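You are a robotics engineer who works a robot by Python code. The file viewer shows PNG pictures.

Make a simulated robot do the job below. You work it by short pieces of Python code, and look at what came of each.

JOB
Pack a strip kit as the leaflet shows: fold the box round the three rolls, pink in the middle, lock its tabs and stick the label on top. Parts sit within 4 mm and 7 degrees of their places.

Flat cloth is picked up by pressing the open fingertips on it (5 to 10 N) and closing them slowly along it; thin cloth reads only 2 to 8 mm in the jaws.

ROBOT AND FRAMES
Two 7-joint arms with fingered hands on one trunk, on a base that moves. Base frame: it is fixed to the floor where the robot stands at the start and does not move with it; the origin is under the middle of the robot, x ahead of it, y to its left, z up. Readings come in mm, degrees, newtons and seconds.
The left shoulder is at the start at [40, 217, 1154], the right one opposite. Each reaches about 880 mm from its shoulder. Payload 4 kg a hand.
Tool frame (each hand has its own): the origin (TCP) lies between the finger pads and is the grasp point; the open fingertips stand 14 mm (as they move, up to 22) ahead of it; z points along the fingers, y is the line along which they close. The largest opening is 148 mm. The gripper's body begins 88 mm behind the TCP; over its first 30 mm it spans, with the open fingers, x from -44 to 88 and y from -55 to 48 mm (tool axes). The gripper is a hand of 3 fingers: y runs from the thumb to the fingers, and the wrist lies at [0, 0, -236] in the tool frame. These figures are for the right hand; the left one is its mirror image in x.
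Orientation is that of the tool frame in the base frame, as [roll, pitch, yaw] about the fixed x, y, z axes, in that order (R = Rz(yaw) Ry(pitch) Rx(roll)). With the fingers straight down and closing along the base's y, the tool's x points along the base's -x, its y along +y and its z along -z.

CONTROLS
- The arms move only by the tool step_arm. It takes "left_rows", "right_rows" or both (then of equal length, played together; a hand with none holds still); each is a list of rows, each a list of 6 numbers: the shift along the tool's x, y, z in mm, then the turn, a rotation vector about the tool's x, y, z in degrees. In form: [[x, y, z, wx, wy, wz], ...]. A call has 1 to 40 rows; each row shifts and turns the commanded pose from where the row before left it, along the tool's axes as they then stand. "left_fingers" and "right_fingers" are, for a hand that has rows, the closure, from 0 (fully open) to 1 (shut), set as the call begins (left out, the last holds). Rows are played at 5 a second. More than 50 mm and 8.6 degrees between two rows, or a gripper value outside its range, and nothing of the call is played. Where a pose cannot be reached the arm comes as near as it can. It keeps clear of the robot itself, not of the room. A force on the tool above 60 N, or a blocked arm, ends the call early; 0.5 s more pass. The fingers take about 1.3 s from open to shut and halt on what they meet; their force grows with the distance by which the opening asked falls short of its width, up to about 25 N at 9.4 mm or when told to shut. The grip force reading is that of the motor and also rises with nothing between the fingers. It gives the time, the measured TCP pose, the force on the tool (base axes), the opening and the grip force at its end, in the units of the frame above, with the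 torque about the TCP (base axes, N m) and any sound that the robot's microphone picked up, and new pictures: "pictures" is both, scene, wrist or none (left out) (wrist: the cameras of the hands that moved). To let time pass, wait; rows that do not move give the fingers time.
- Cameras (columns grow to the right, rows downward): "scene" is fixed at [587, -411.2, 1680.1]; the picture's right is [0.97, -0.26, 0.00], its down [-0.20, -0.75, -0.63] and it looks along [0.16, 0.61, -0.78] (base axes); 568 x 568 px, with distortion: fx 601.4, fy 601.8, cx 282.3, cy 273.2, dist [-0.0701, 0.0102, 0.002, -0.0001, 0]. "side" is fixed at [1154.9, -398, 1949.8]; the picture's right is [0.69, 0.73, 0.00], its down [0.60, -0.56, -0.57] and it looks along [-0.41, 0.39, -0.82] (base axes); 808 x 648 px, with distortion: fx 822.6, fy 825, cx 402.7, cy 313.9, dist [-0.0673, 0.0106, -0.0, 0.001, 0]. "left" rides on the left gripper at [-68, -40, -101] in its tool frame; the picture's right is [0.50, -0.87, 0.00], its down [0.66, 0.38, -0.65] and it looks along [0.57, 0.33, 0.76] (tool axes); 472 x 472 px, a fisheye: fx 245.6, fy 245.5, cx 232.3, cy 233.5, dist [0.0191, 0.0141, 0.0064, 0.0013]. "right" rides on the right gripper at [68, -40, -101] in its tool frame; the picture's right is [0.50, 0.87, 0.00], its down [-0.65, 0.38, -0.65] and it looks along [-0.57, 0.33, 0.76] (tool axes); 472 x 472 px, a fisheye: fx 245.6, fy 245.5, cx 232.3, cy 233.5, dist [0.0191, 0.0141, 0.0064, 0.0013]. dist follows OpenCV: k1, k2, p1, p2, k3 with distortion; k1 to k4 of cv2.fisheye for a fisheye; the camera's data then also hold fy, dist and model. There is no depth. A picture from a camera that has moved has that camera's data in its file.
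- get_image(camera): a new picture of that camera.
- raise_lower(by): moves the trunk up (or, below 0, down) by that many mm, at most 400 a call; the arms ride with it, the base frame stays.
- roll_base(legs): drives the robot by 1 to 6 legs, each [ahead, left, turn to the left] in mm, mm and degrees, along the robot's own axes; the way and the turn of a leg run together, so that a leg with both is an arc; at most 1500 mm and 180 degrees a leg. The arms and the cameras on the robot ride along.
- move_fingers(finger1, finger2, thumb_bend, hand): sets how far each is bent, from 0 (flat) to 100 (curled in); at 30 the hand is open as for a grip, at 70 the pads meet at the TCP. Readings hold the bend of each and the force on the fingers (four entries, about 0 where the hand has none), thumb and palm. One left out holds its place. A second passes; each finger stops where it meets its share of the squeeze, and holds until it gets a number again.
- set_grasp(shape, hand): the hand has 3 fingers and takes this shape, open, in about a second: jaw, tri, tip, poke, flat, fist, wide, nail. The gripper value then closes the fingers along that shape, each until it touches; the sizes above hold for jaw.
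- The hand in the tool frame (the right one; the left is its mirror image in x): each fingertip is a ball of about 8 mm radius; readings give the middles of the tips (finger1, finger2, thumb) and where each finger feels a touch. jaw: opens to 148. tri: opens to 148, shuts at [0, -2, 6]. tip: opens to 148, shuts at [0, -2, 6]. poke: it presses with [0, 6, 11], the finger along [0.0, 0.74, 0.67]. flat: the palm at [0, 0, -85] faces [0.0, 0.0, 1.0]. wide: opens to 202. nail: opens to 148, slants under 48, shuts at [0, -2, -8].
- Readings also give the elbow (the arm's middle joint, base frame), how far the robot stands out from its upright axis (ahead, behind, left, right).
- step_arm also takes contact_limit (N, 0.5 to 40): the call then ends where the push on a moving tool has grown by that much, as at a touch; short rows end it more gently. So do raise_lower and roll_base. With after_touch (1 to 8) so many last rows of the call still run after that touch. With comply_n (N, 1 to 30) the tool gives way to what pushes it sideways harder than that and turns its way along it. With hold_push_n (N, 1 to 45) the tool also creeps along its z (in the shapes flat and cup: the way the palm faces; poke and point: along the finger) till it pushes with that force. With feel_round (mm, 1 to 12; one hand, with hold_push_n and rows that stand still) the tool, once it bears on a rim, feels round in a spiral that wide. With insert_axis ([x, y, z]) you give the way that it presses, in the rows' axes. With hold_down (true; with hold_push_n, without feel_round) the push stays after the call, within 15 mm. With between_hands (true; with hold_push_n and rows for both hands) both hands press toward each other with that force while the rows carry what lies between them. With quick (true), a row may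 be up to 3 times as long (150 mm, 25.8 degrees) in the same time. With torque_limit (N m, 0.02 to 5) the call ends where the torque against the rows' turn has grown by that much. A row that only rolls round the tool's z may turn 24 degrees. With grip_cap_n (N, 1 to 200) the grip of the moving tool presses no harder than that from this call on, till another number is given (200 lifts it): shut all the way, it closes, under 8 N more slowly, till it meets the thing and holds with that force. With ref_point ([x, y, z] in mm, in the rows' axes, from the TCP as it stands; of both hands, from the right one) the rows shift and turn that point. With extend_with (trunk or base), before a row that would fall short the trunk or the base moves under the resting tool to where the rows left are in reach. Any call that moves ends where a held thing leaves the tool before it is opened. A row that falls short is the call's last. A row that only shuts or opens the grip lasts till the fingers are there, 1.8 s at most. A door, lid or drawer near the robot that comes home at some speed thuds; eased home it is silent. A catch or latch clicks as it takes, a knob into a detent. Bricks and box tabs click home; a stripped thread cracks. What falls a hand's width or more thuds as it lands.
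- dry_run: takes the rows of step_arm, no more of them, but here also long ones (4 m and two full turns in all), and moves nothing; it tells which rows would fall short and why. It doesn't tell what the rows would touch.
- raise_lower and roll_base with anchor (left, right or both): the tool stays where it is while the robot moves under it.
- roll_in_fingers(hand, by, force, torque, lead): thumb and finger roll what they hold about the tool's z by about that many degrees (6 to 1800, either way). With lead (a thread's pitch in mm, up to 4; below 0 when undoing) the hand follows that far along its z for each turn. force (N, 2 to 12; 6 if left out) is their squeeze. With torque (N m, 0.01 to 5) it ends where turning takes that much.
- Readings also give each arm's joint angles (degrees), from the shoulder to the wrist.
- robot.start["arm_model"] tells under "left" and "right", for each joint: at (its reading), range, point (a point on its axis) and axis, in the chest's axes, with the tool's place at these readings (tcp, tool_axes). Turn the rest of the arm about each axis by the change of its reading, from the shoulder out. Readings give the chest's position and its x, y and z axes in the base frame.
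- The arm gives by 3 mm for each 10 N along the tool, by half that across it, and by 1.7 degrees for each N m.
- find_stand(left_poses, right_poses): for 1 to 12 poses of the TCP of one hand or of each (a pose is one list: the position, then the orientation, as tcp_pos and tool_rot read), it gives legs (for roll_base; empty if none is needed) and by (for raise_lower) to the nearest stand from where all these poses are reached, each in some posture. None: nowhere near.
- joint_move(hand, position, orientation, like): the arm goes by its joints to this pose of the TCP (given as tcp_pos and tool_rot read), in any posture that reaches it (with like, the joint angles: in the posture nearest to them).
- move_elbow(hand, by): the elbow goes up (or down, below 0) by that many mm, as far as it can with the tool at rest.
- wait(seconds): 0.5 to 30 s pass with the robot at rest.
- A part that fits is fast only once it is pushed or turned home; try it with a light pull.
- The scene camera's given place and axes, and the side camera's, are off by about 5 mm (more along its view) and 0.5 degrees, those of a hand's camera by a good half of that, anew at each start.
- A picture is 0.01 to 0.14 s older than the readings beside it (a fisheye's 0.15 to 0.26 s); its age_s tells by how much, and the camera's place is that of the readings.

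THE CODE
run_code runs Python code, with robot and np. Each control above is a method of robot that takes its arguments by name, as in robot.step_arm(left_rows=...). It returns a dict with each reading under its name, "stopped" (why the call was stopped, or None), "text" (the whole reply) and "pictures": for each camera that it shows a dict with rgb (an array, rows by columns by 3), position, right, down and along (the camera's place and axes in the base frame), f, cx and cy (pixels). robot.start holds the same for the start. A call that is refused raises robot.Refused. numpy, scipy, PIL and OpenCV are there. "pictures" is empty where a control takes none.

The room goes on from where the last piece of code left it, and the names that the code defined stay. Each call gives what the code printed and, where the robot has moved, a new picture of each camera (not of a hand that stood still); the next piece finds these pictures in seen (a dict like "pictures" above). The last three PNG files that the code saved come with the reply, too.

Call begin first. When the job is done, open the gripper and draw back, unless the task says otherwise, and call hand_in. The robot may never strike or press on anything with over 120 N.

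Request:
begin()

```text
The code runs in /workdir/runs/start0.
time: 0.0
left_tcp_pos: [510.4, 404.8, 1055.0]
left_tool_rot: [-179.9, 0.0, 179.9]
left_wrist_force: [-0.3, -0.5, -0.4]
left_torque: [0.0, -0.01, 0.01]
left_grip_width: 148.0
left_finger_force: 0.1
left_shape: jaw
left_bend: [30.0, 30.0, 30.0]
left_finger forces: [0.0, 0.0, 0.0, 0.0, 0.0, 0.1]
left_fingertips: [[-71.1, 40.6, 6.4], [71.1, 40.5, 6.0], [-0.5, -82.2, 6.7]]
left_joint angles: [107.4, 56.8, -90.8, 84.6, -129.8, 131.5, -109.2]
left_elbow: [252.7, 501.1, 1220.9]
right_tcp_pos: [452.6, -24.2, 1074.7]
right_tool_rot: [-179.9, -0.1, 179.7]
right_wrist_force: [0.4, 0.0, -0.1]
right_torque: [0.02, 0.0, 0.0]
right_grip_width: 147.9
right_finger_force: 0.0
right_shape: jaw
right_bend: [30.0, 30.0, 30.0]
right_finger forces: [0.0, 0.0, 0.0, 0.1, 0.0, 0.1]
right_fingertips: [[70.7, 40.8, 5.8], [-71.2, 41.3, 6.1], [-0.3, -81.7, 6.1]]
right_joint angles: [107.4, 16.9, -84.6, 97.0, -113.7, 121.2, 130.7]
right_elbow: [382.1, -292.9, 1266.7]
trunk travel left (down, up): [-325.0, 181.0]
robot x, y, heading: [-1.2, 2.8, 0.0]
stands out: [605.0, 276.0, 573.0, 352.0]
chest position: [5.0, 0.7, 1153.5]
chest axes: [[1.0, 0.0, -0.0046], [0.0, 1.0, -0.0015], [0.0046, 0.0015, 1.0]]
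at 0 s; pictures: scene, right, left, side
```

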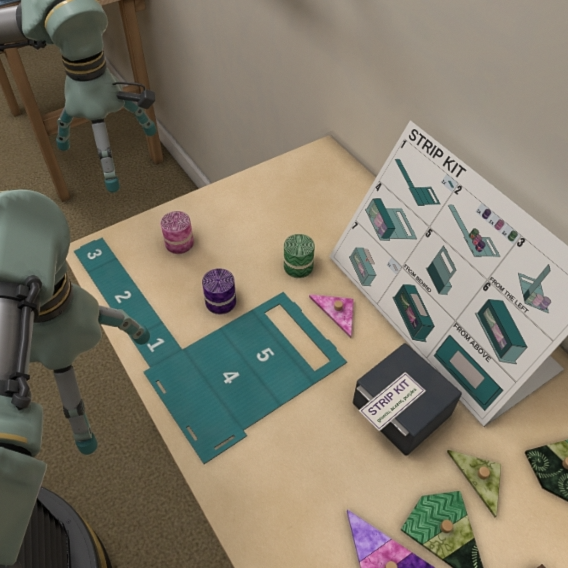

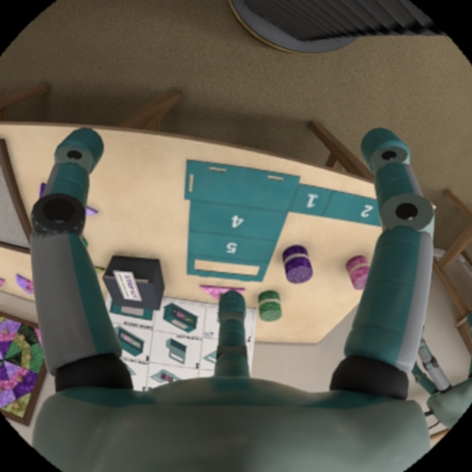

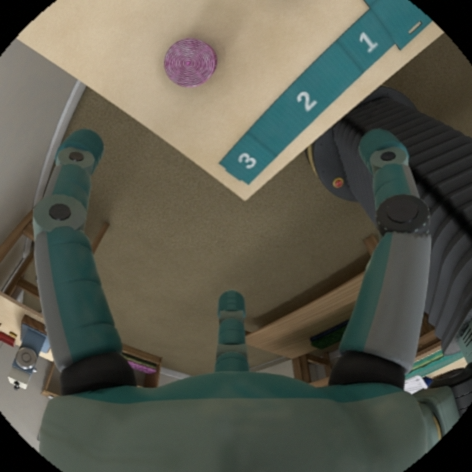

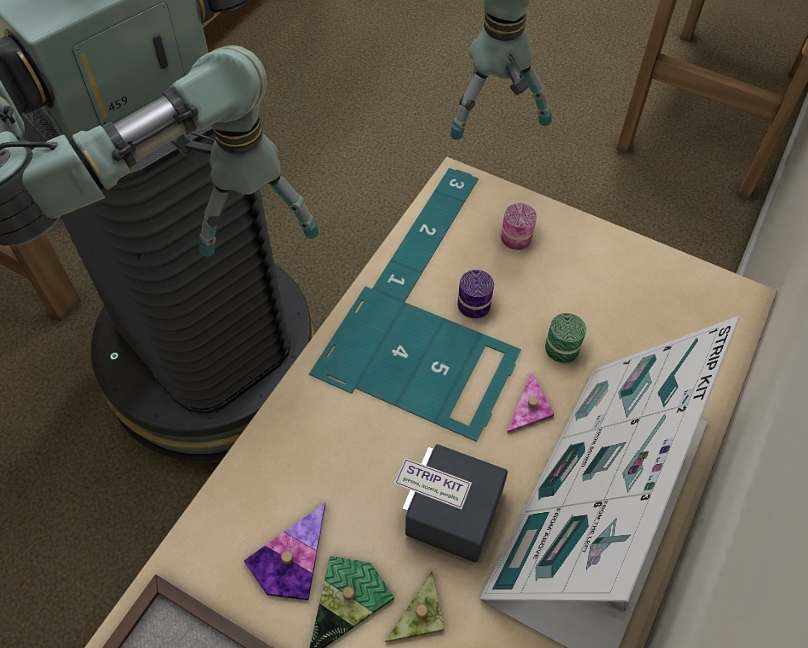

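```python
import cv2, numpy as np
from PIL import Image
print(robot.start.keys())
print(robot.start['arm_model'])
P=robot.start['pictures']
for k,v in P.items():
    print(k,{a:(b if a!='rgb' else b.shape) for a,b in v.items()})
def crop(p,x0,y0,x1,y1,s,name):
    im=p['rgb'] if isinstance(p,dict) else p
    c=im[y0:y1,x0:x1]
    c=cv2.resize(c,None,fx=s,fy=s,interpolation=cv2.INTER_CUBIC)
    Image.fromarray(c).save(name)
crop(P['scene'],320,110,568,430,4,'a.png')
crop(P['side'],470,300,750,640,4,'b.png')
crop(P['side'],290,140,610,460,4,'c.png')
```

```text
dict_keys(['stopped', 'text', 'time', 'left_tcp_pos', 'left_tool_rot', 'left_wrist_force', 'left_torque', 'left_grip_width', 'left_finger_force', 'left_shape', 'left_bend', 'left_finger forces', 'left_fingertips', 'left_joint angles', 'left_elbow', 'right_tcp_pos', 'right_tool_rot', 'right_wrist_force', 'right_torque', 'right_grip_width', 'right_finger_force', 'right_shape', 'right_bend', 'right_finger forces', 'right_fingertips', 'right_joint angles', 'right_elbow', 'trunk travel left (down, up)', 'robot x, y, heading', 'stands out', 'chest position', 'chest axes', 'pictures', 'arm_model'])
{'left': {'at': [107.35, 56.75, -90.85, 84.58, -129.78, 131.5, -109.17], 'range': [[-66.0, 170.0], [-23.0, 147.0], [-147.0, 147.0], [2.0, 144.0], [-164.0, 164.0], [-164.0, 164.0], [-172.0, 172.0]], 'point': [[34.7, 144.7, 1.2], [34.7, 214.8, 1.3], [91.9, 306.4, 19.6], [249.6, 503.7, 69.5], [338.3, 488.7, 96.3], [498.3, 400.5, 144.1], [498.8, 400.6, 89.1]], 'axis': [[0.0, -1.0, -0.0015], [-0.3026, -0.0014, 0.9531], [-0.5225, -0.8361, -0.1672], [0.2908, 0.0095, -0.9567], [-0.8473, 0.4671, -0.2529], [-0.2891, 0.8168, 0.4993], [-0.0084, -0.0019, 1.0]], 'slides': [False, False, False, False, False, False, False], 'tcp': [500.3, 401.0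, -91.6], 'tool_axes': [[-1.0, -0.0007, -0.0084], [-0.0007, 1.0, 0.0019], [0.0084, 0.0019, -1.0]]}, 'right': {'at': [107.45, 16.89, -84.58, 97.02, -113.74, 121.23, 130.73], 'range': [[-66.0, 170.0], [-23.0, 147.0], [-147.0, 147.0], [2.0, 144.0], [-164.0, 164.0], [-164.0, 164.0], [-172.0, 172.0]], 'point': [[34.7, -148.1, 0.8], [34.7, -218.3, 0.7], [134.5, -250.2, 32.5], [375.0, -296.0, 112.2], [415.0, -214.0, 134.2], [440.2, -28.7, 161.2], [440.6, -28.6, 106.2]], 'axis': [[0.0, -1.0, -0.0015], [0.3043, 0.0014, -0.9526], [0.9115, -0.291, 0.2907], [-0.3291, -0.0918, 0.9398], [0.1336, 0.9807, 0.1426], [-0.5594, 0.6592, -0.5025], [0.0075, 0.003, -1.0]], 'slides': [False, False, False, False, False, False, False], 'tcp': [442.0, -28.0, -74.5], 'tool_axes': [[-1.0, 0.0027, -0.0075], [0.0027, 1.0, 0.003], [0.0075, 0.003, -1.0]]}}
scene {'position': array([ 587. , -411.2, 1680.1]), 'right': array([ 0.9663, -0.2576,  0.    ]), 'down': array([-0.1999, -0.75  , -0.6305]), 'along': array([ 0.1624,  0.6092, -0.7762]), 'f': 601.4, 'cx': 282.3, 'cy': 273.2, 'fy': 601.8, 'dist': array([-0.0701,  0.0102,  0.002 , -0.0001,  0.    ]), 'model': 'radial', 'age_s': 0.092, 'rgb': (568, 568, 3)}
right {'position': array([ 382.4,  -65.2, 1175.6]), 'right': array([-4.965e-01,  8.680e-01,  2.000e-04]), 'down': array([0.6582, 0.3764, 0.652 ]), 'along': array([ 0.5658,  0.3238, -0.7582]), 'f': 245.6, 'cx': 232.3, 'cy': 233.5, 'fy': 245.5, 'dist': array([0.0191, 0.0141, 0.0064, 0.0013]), 'model': 'fisheye', 'age_s': 0.226, 'rgb': (472, 472, 3)}
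left {'position': array([ 577.7,  364.7, 1157.2]), 'right': array([-0.4994, -0.8664,  0.0023]), 'down': array([-0.6548,  0.3791,  0.6539]), 'along': array([-0.5674,  0.3251, -0.7566]), 'f': 245.6, 'cx': 232.3, 'cy': 233.5, 'fy': 245.5, 'dist': array([0.0191, 0.0141, 0.0064, 0.0013]), 'model': 'fisheye', 'age_s': 0.228, 'rgb': (472, 472, 3)}
side {'position': array([1154.9, -398. , 1949.8]), 'right': array([0.6857, 0.7279, 0.    ]), 'down': array([ 0.5994, -0.5646, -0.5674]), 'along': array([-0.413 ,  0.389 , -0.8235]), 'f': 822.6, 'cx': 402.7, 'cy': 313.9, 'fy': 825.0, 'dist': array([-0.0673,  0.0106, -0.    ,  0.001 ,  0.    ]), 'model': 'radial', 'age_s': 0.053, 'rgb': (648, 808, 3)}
at 0 s; pictures: a.png, b.png, c.png
```

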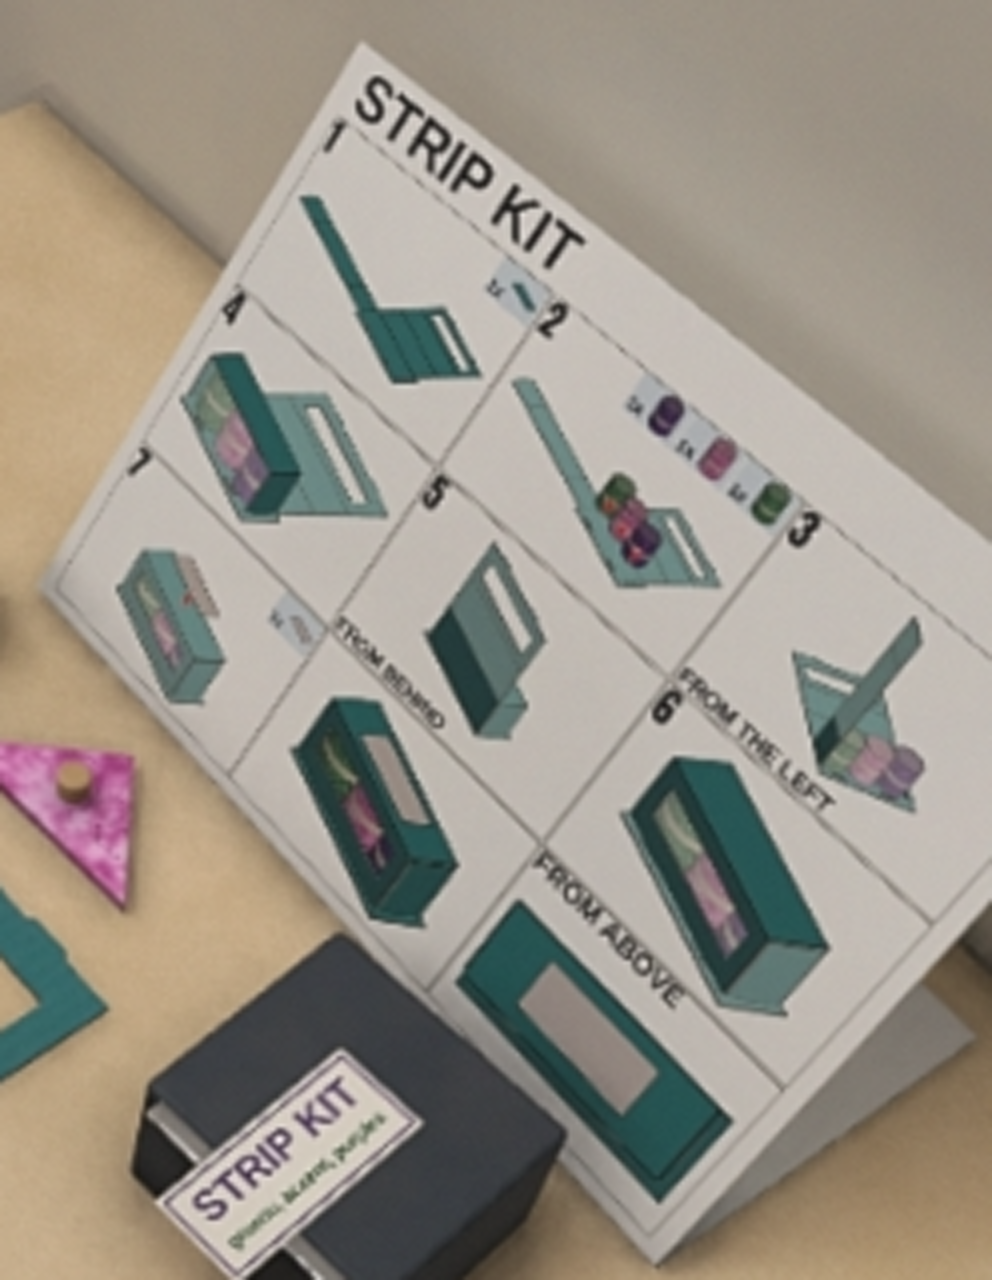

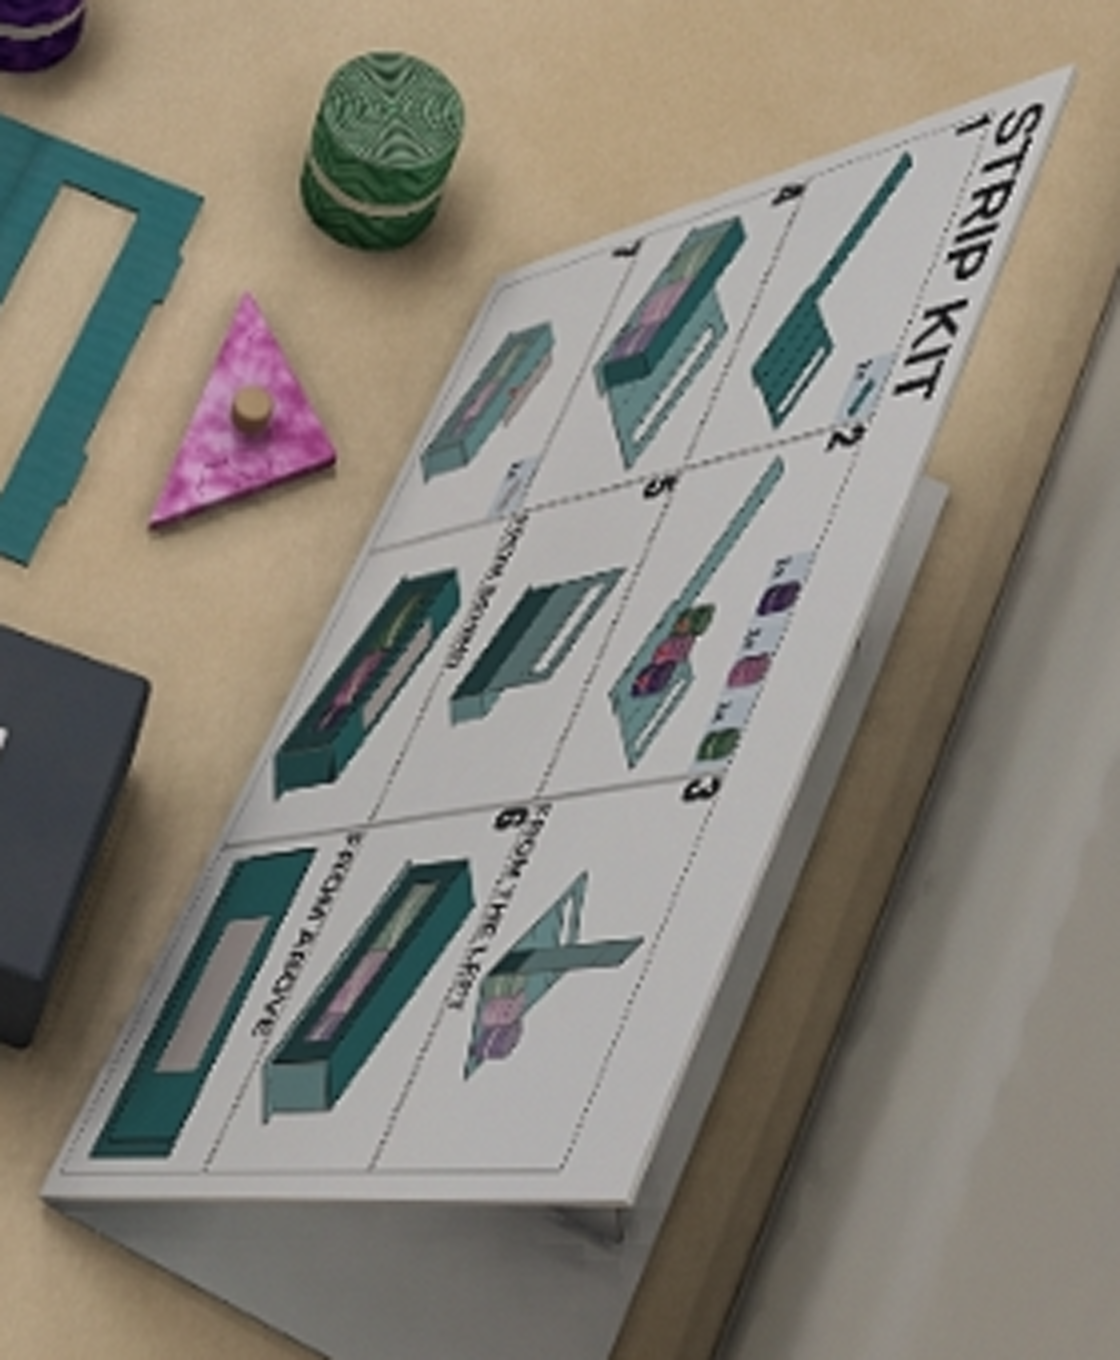

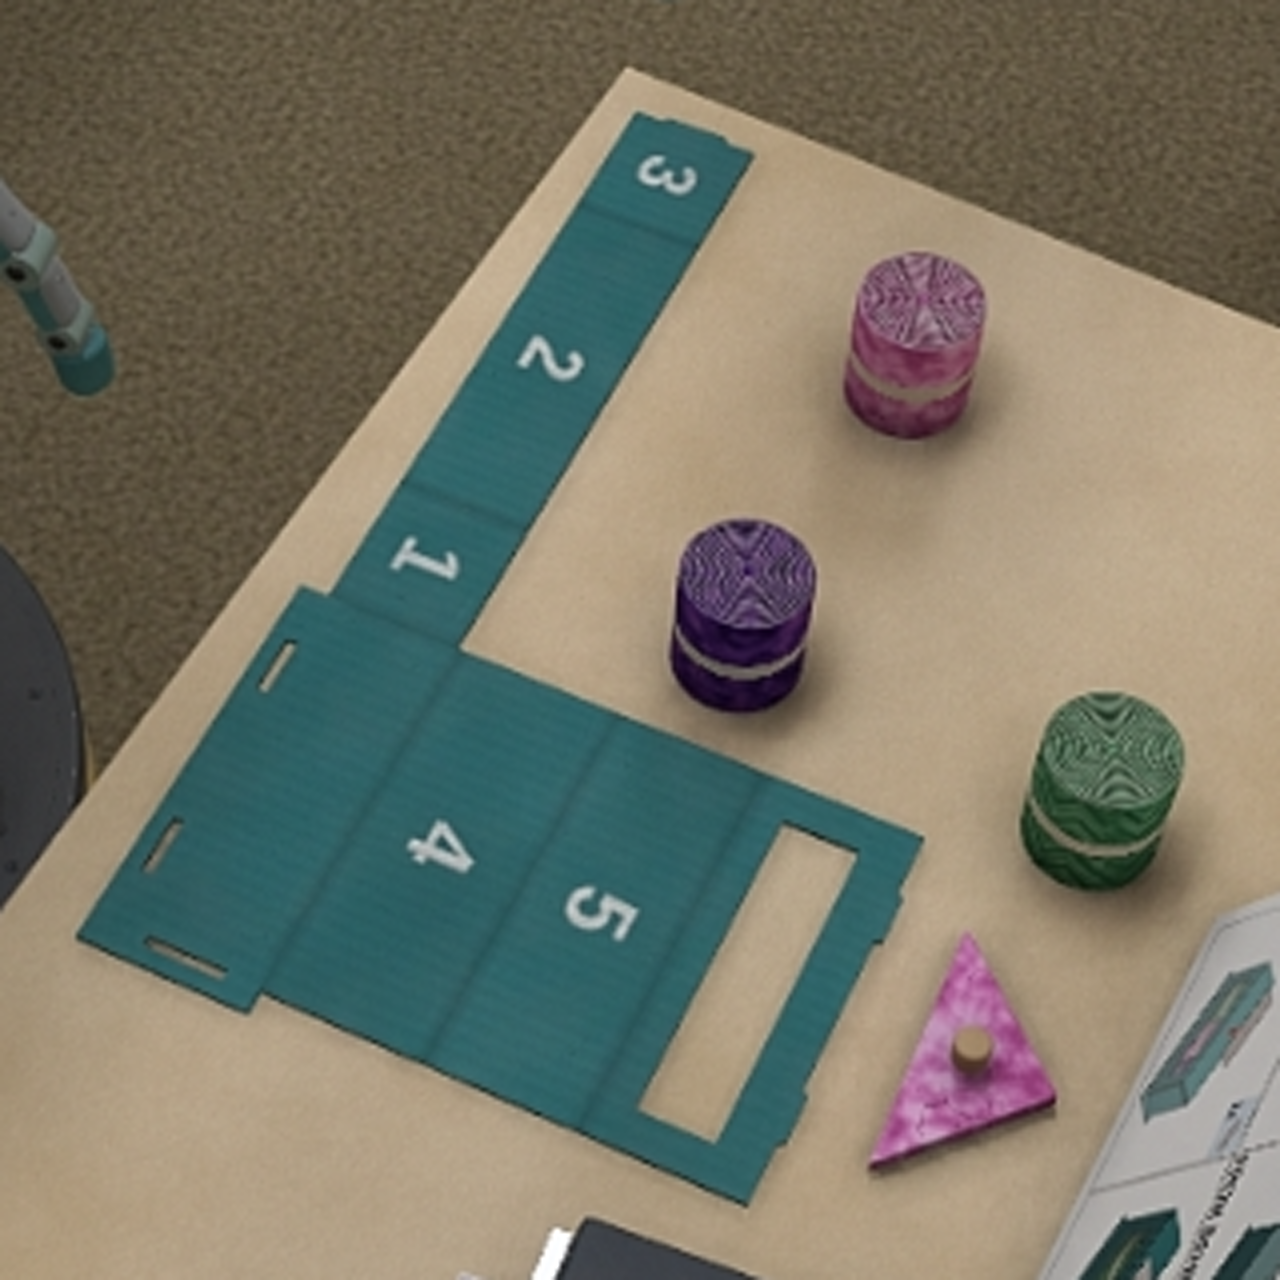

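```python
from scipy.spatial.transform import Rotation as Rot
from scipy.optimize import least_squares
np.set_printoptions(precision=1,suppress=True,linewidth=160)
def camR(p): return np.array([p['right'],p['down'],p['along']])
def Kmat(p): return np.array([[p['f'],0,p['cx']],[0,p['fy'],p['cy']],[0,0,1.]])
def proj(p,X):
    X=np.atleast_2d(np.array(X,float)); c=(X-p['position'])@camR(p).T
    d=p['dist']
    if p['model']=='fisheye':
        r=np.hypot(c[:,0],c[:,1]); th=np.arctan2(r,c[:,2])
        td=th*(1+d[0]*th**2+d[1]*th**4+d[2]*th**6+d[3]*th**8)
        s=td/np.maximum(r,1e-9)
        return np.c_[p['f']*c[:,0]*s+p['cx'],p['fy']*c[:,1]*s+p['cy']]
    x=c[:,0]/c[:,2];y=c[:,1]/c[:,2];r2=x*x+y*y
    k=1+d[0]*r2+d[1]*r2**2+d[4]*r2**3
    xd=x*k+2*d[2]*x*y+d[3]*(r2+2*x*x); yd=y*k+d[2]*(r2+2*y*y)+2*d[3]*x*y
    return np.c_[p['f']*xd+p['cx'],p['fy']*yd+p['cy']]
def ray(p,uv):
    uv=np.array(uv,float); d=p['dist']
    if p['model']=='fisheye':
        x=(uv[0]-p['cx'])/p['f'];y=(uv[1]-p['cy'])/p['fy'];td=np.hypot(x,y);th=td
        for _ in range(30): th=td/(1+d[0]*th**2+d[1]*th**4+d[2]*th**6+d[3]*th**8)
        v=np.array([x/max(td,1e-9)*np.sin(th),y/max(td,1e-9)*np.sin(th),np.cos(th)])
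    else:
        u=cv2.undistortPoints(uv.reshape(1,1,2),Kmat(p),np.array(d)).ravel(); v=np.array([u[0],u[1],1.]);v/=np.linalg.norm(v)
    return camR(p).T@v
def onz(p,uv,z):
    r=ray(p,uv);return p['position']+r*(z-p['position'][2])/r[2]
def tri(obs):
    A=np.zeros((3,3));b=np.zeros(3)
    for p,uv in obs:
        r=ray(p,uv);M=np.eye(3)-np.outer(r,r);A+=M;b+=M@p['position']
    X=np.linalg.solve(A,b)
    return X,[np.round(proj(p,X)[0]-np.array(uv),1) for p,uv in obs]
def c2(u,v,x0,y0,s): return (x0+(u+.5)/s-.5,y0+(v+.5)/s-.5)
S=P['side'];C=P['scene']
pts={'base_near_right':((205,463),c2(78,937,290,140,4)),
'win_far_right':((347,362),c2(749,1205,290,140,4)),
'win_far_left':((284,292),c2(923,837,290,140,4)),
'3far':((102,237),c2(753,153,290,140,4)),
'3near':((74,251),c2(636,113,290,140,4)),
'basenearleft':((144,373),c2(301,587,290,140,4)),
'pinktop':((176,218),c2(922,300,290,140,4)),
'purpletop':((218,277),c2(748,573,290,140,4)),
'greentop':((299,243),c2(1113,748,290,140,4)),
'leafTL':((410,121),(738,316)),'leafBL':((331,257),(594,369)),'leafBR':((484,425),(481,599)),
'tablecorner':((330,135),(776,291))}
for k,(a,b) in pts.items(): print(k,*tri([(C,a),(S,b)]))
crop(P['scene'],60,190,380,480,4,'a.png')
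crop(P['right'],90,130,400,400,4,'b.png')
```

```text
base_near_right [563.3 -48.1 805.6] [array([-0.3, -0.4]), array([-0.2,  0.5])]
win_far_right [827.7  67.2 796.6] [array([-0.1, -0. ]), array([-0. ,  0.2])]
win_far_left [762.6 237.9 799. ] [array([-0.3, -0.5]), array([-0.3,  0.7])]
3far [446.1 467.7 796.7] [array([-0.4, -0.6]), array([-0.2,  0.8])]
3near [389.2 445.1 796.6] [array([-0.6, -0.8]), array([-0.3,  1.1])]
basenearleft [492.  135.  799.2] [array([-0.7, -1.2]), array([-0.5,  1.3])]
pinktop [598.  409.2 865.1] [array([0.2, 0.4]), array([ 0.1, -0.4])]
purpletop [647.8 247.8 864. ] [array([0.4, 0.9]), array([ 0.4, -0.9])]
greentop [806.6 292.6 859.9] [array([0.2, 0.4]), array([ 0.1, -0.3])]
leafTL [1014.8  347.6 1054.3] [array([-0.1, -0.1]), array([-0.1,  0.3])]
leafBL [871.7 295.1 801.1] [array([-0.4, -0.6]), array([-0.4,  0.9])]
leafBR [ 999.2 -102.   800.7] [array([0.3, 0.8]), array([ 0.6, -0.6])]
tablecorner [990.  663.5 790.5] [array([0.1, 0. ]), array([-0.1,  0. ])]
at 0 s; pictures: a.png, b.png
```

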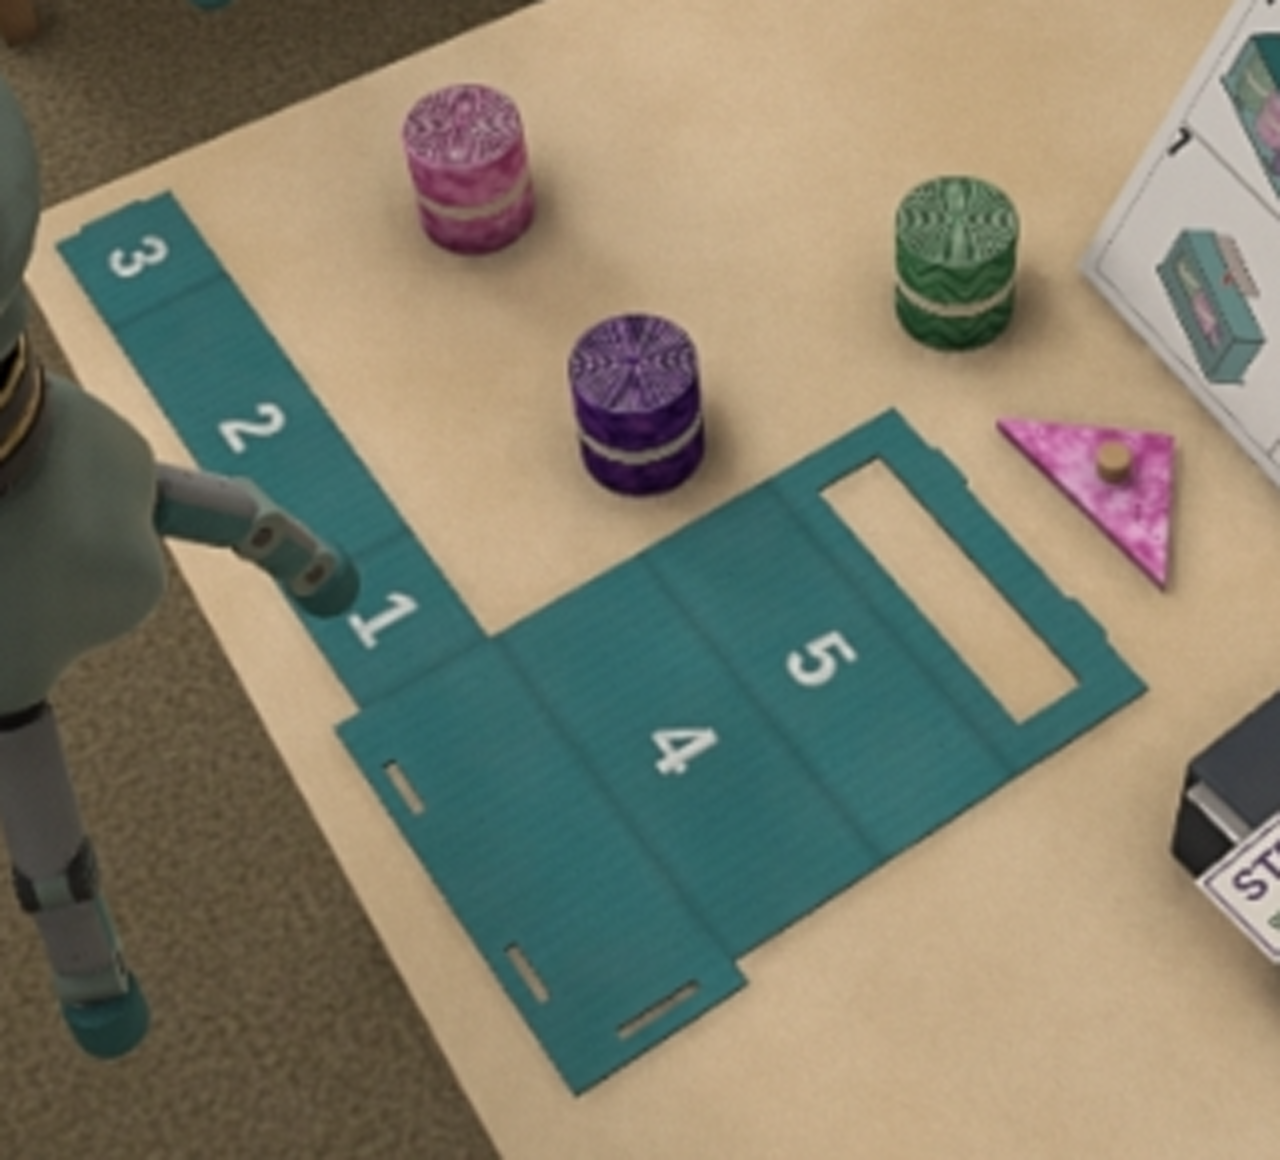

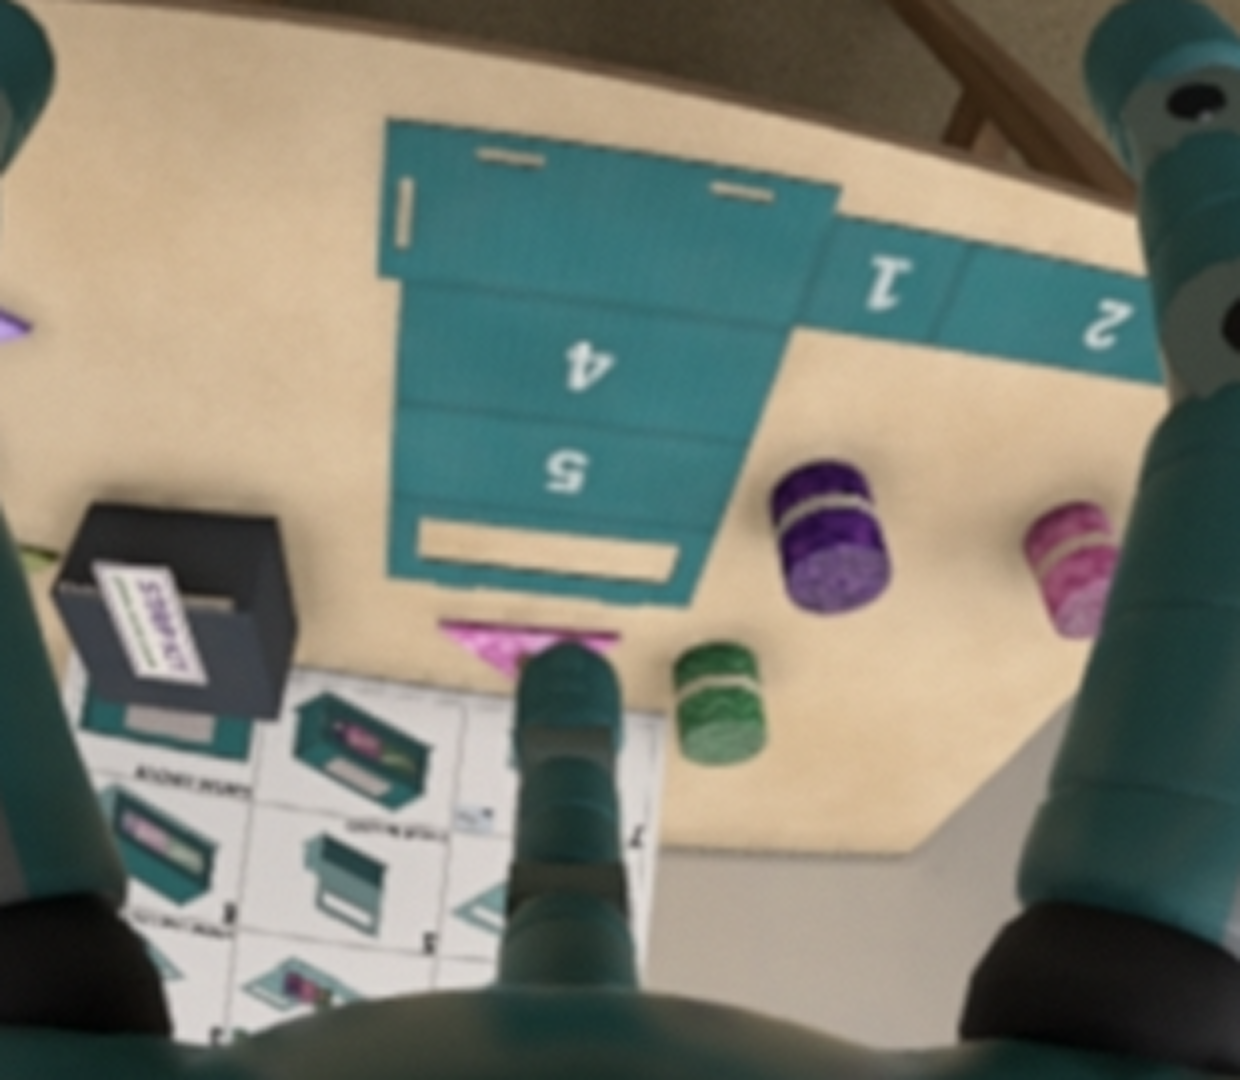

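```python
def avg(cam,n=4):
    ps=[robot.get_image(camera=cam)['pictures'][cam] for _ in range(n)]
    p=dict(ps[-1]);p['rgb']=np.mean([q['rgb'] for q in ps],0).round().astype(np.uint8);return p
def rect(p,O,U,V,u0,u1,v0,v1,s):
    # image: columns along U, rows along -V
    us=np.arange(u0,u1,1/s);vs=np.arange(v1,v0,-1/s)
    uu,vv=np.meshgrid(us,vs)
    X=np.array(O)+uu.reshape(-1,1)*np.array(U)+vv.reshape(-1,1)*np.array(V)
    m=proj(p,X).astype(np.float32).reshape(len(vs),len(us),2)
    return cv2.remap(p['rgb'],m[...,0],m[...,1],cv2.INTER_CUBIC)
def save(im,n): Image.fromarray(np.ascontiguousarray(im)).save(n)
C0=avg('scene');S0=avg('side')
BL=np.array([871.7,295.1,801.1]);BR=np.array([999.2,-102,800.7]);TL=np.array([1014.8,347.6,1054.3])
LU=(BR-BL)/np.linalg.norm(BR-BL);LV=TL-BL;LV-=LU*(LV@LU);print(np.linalg.norm(BR-BL),np.linalg.norm(LV));LV/=np.linalg.norm(LV)
save(rect(C0,BL,LU,LV,-10,430,-10,305,3.2),'a.png')
save(rect(S0,BL,LU,LV,-10,430,-10,305,3.2),'b.png')
print(robot.wait(seconds=0.5)['time'])
```

```text
417.0669250851715 295.46924159352807
0.5
at 1 s; pictures: scene, side, a.png, b.png
```

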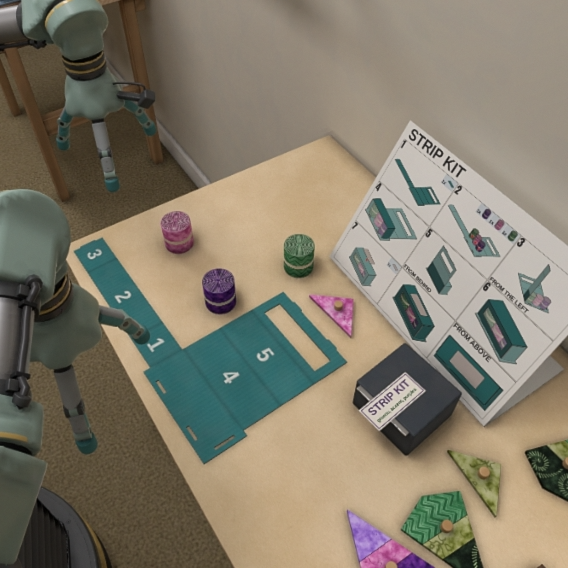

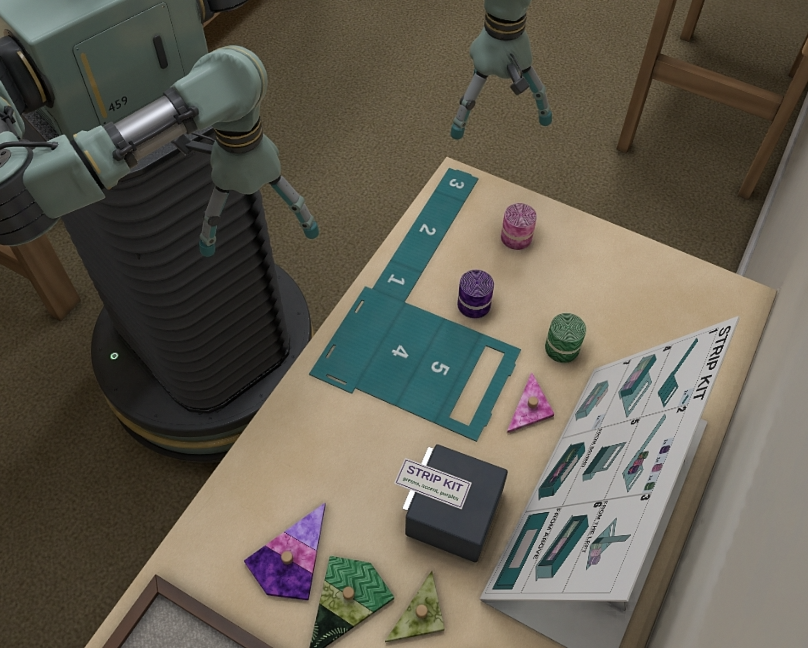

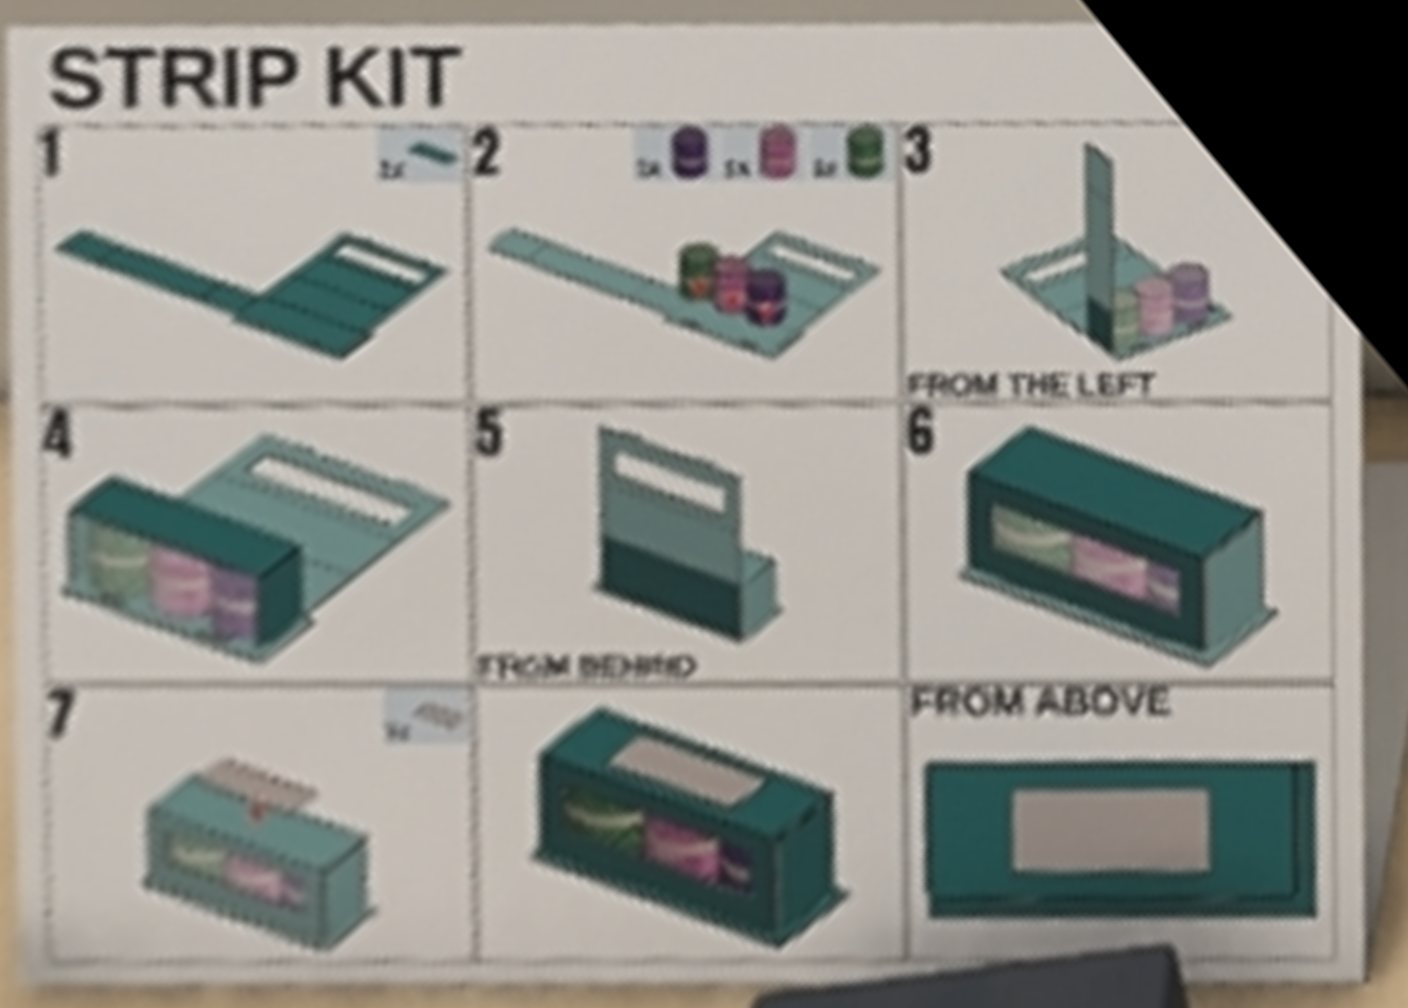

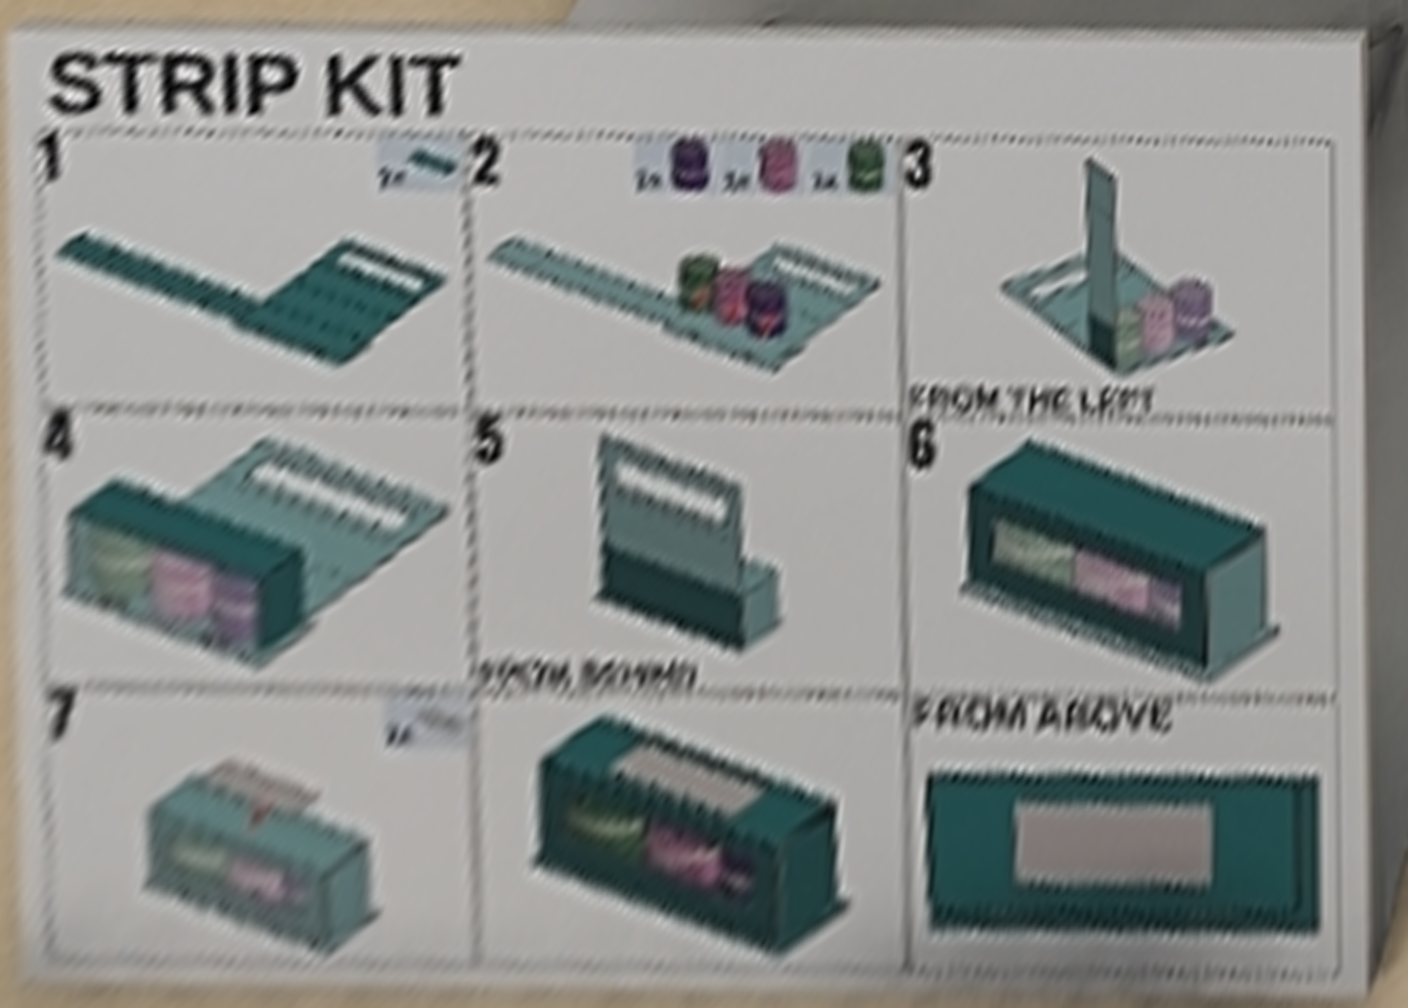

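```python
ang=np.radians(19.5)
V=np.array([np.cos(ang),np.sin(ang),0]);U=np.array([np.sin(ang),-np.cos(ang),0]);Z=np.array([0,0,1.])
O=np.array([492,135,800.])
def grid(im,u0,u1,v0,v1,s,st=20):
    im=np.ascontiguousarray(im).copy()
    for u in np.arange(np.ceil(u0/st)*st,u1,st):
        x=int(round((u-u0)*s));cv2.line(im,(x,0),(x,8),(255,0,0),1);cv2.putText(im,str(int(u)),(x-10,20),0,0.35,(255,0,0),1)
        for v in np.arange(np.ceil(v0/st)*st,v1,st):
            y=int(round((v1-v)*s));cv2.circle(im,(x,y),1,(255,0,0),-1)
    for v in np.arange(np.ceil(v0/st)*st,v1,st):
        y=int(round((v1-v)*s));cv2.putText(im,str(int(v)),(2,y+4),0,0.35,(255,0,0),1)
    return im
for p,n in((C0,'a.png'),(S0,'b.png')):
    save(grid(rect(p,O,U,V,-380,400,-60,460,2),-380,400,-60,460,2),n)
```

```text
at 1 s; pictures: a.png, b.png
```

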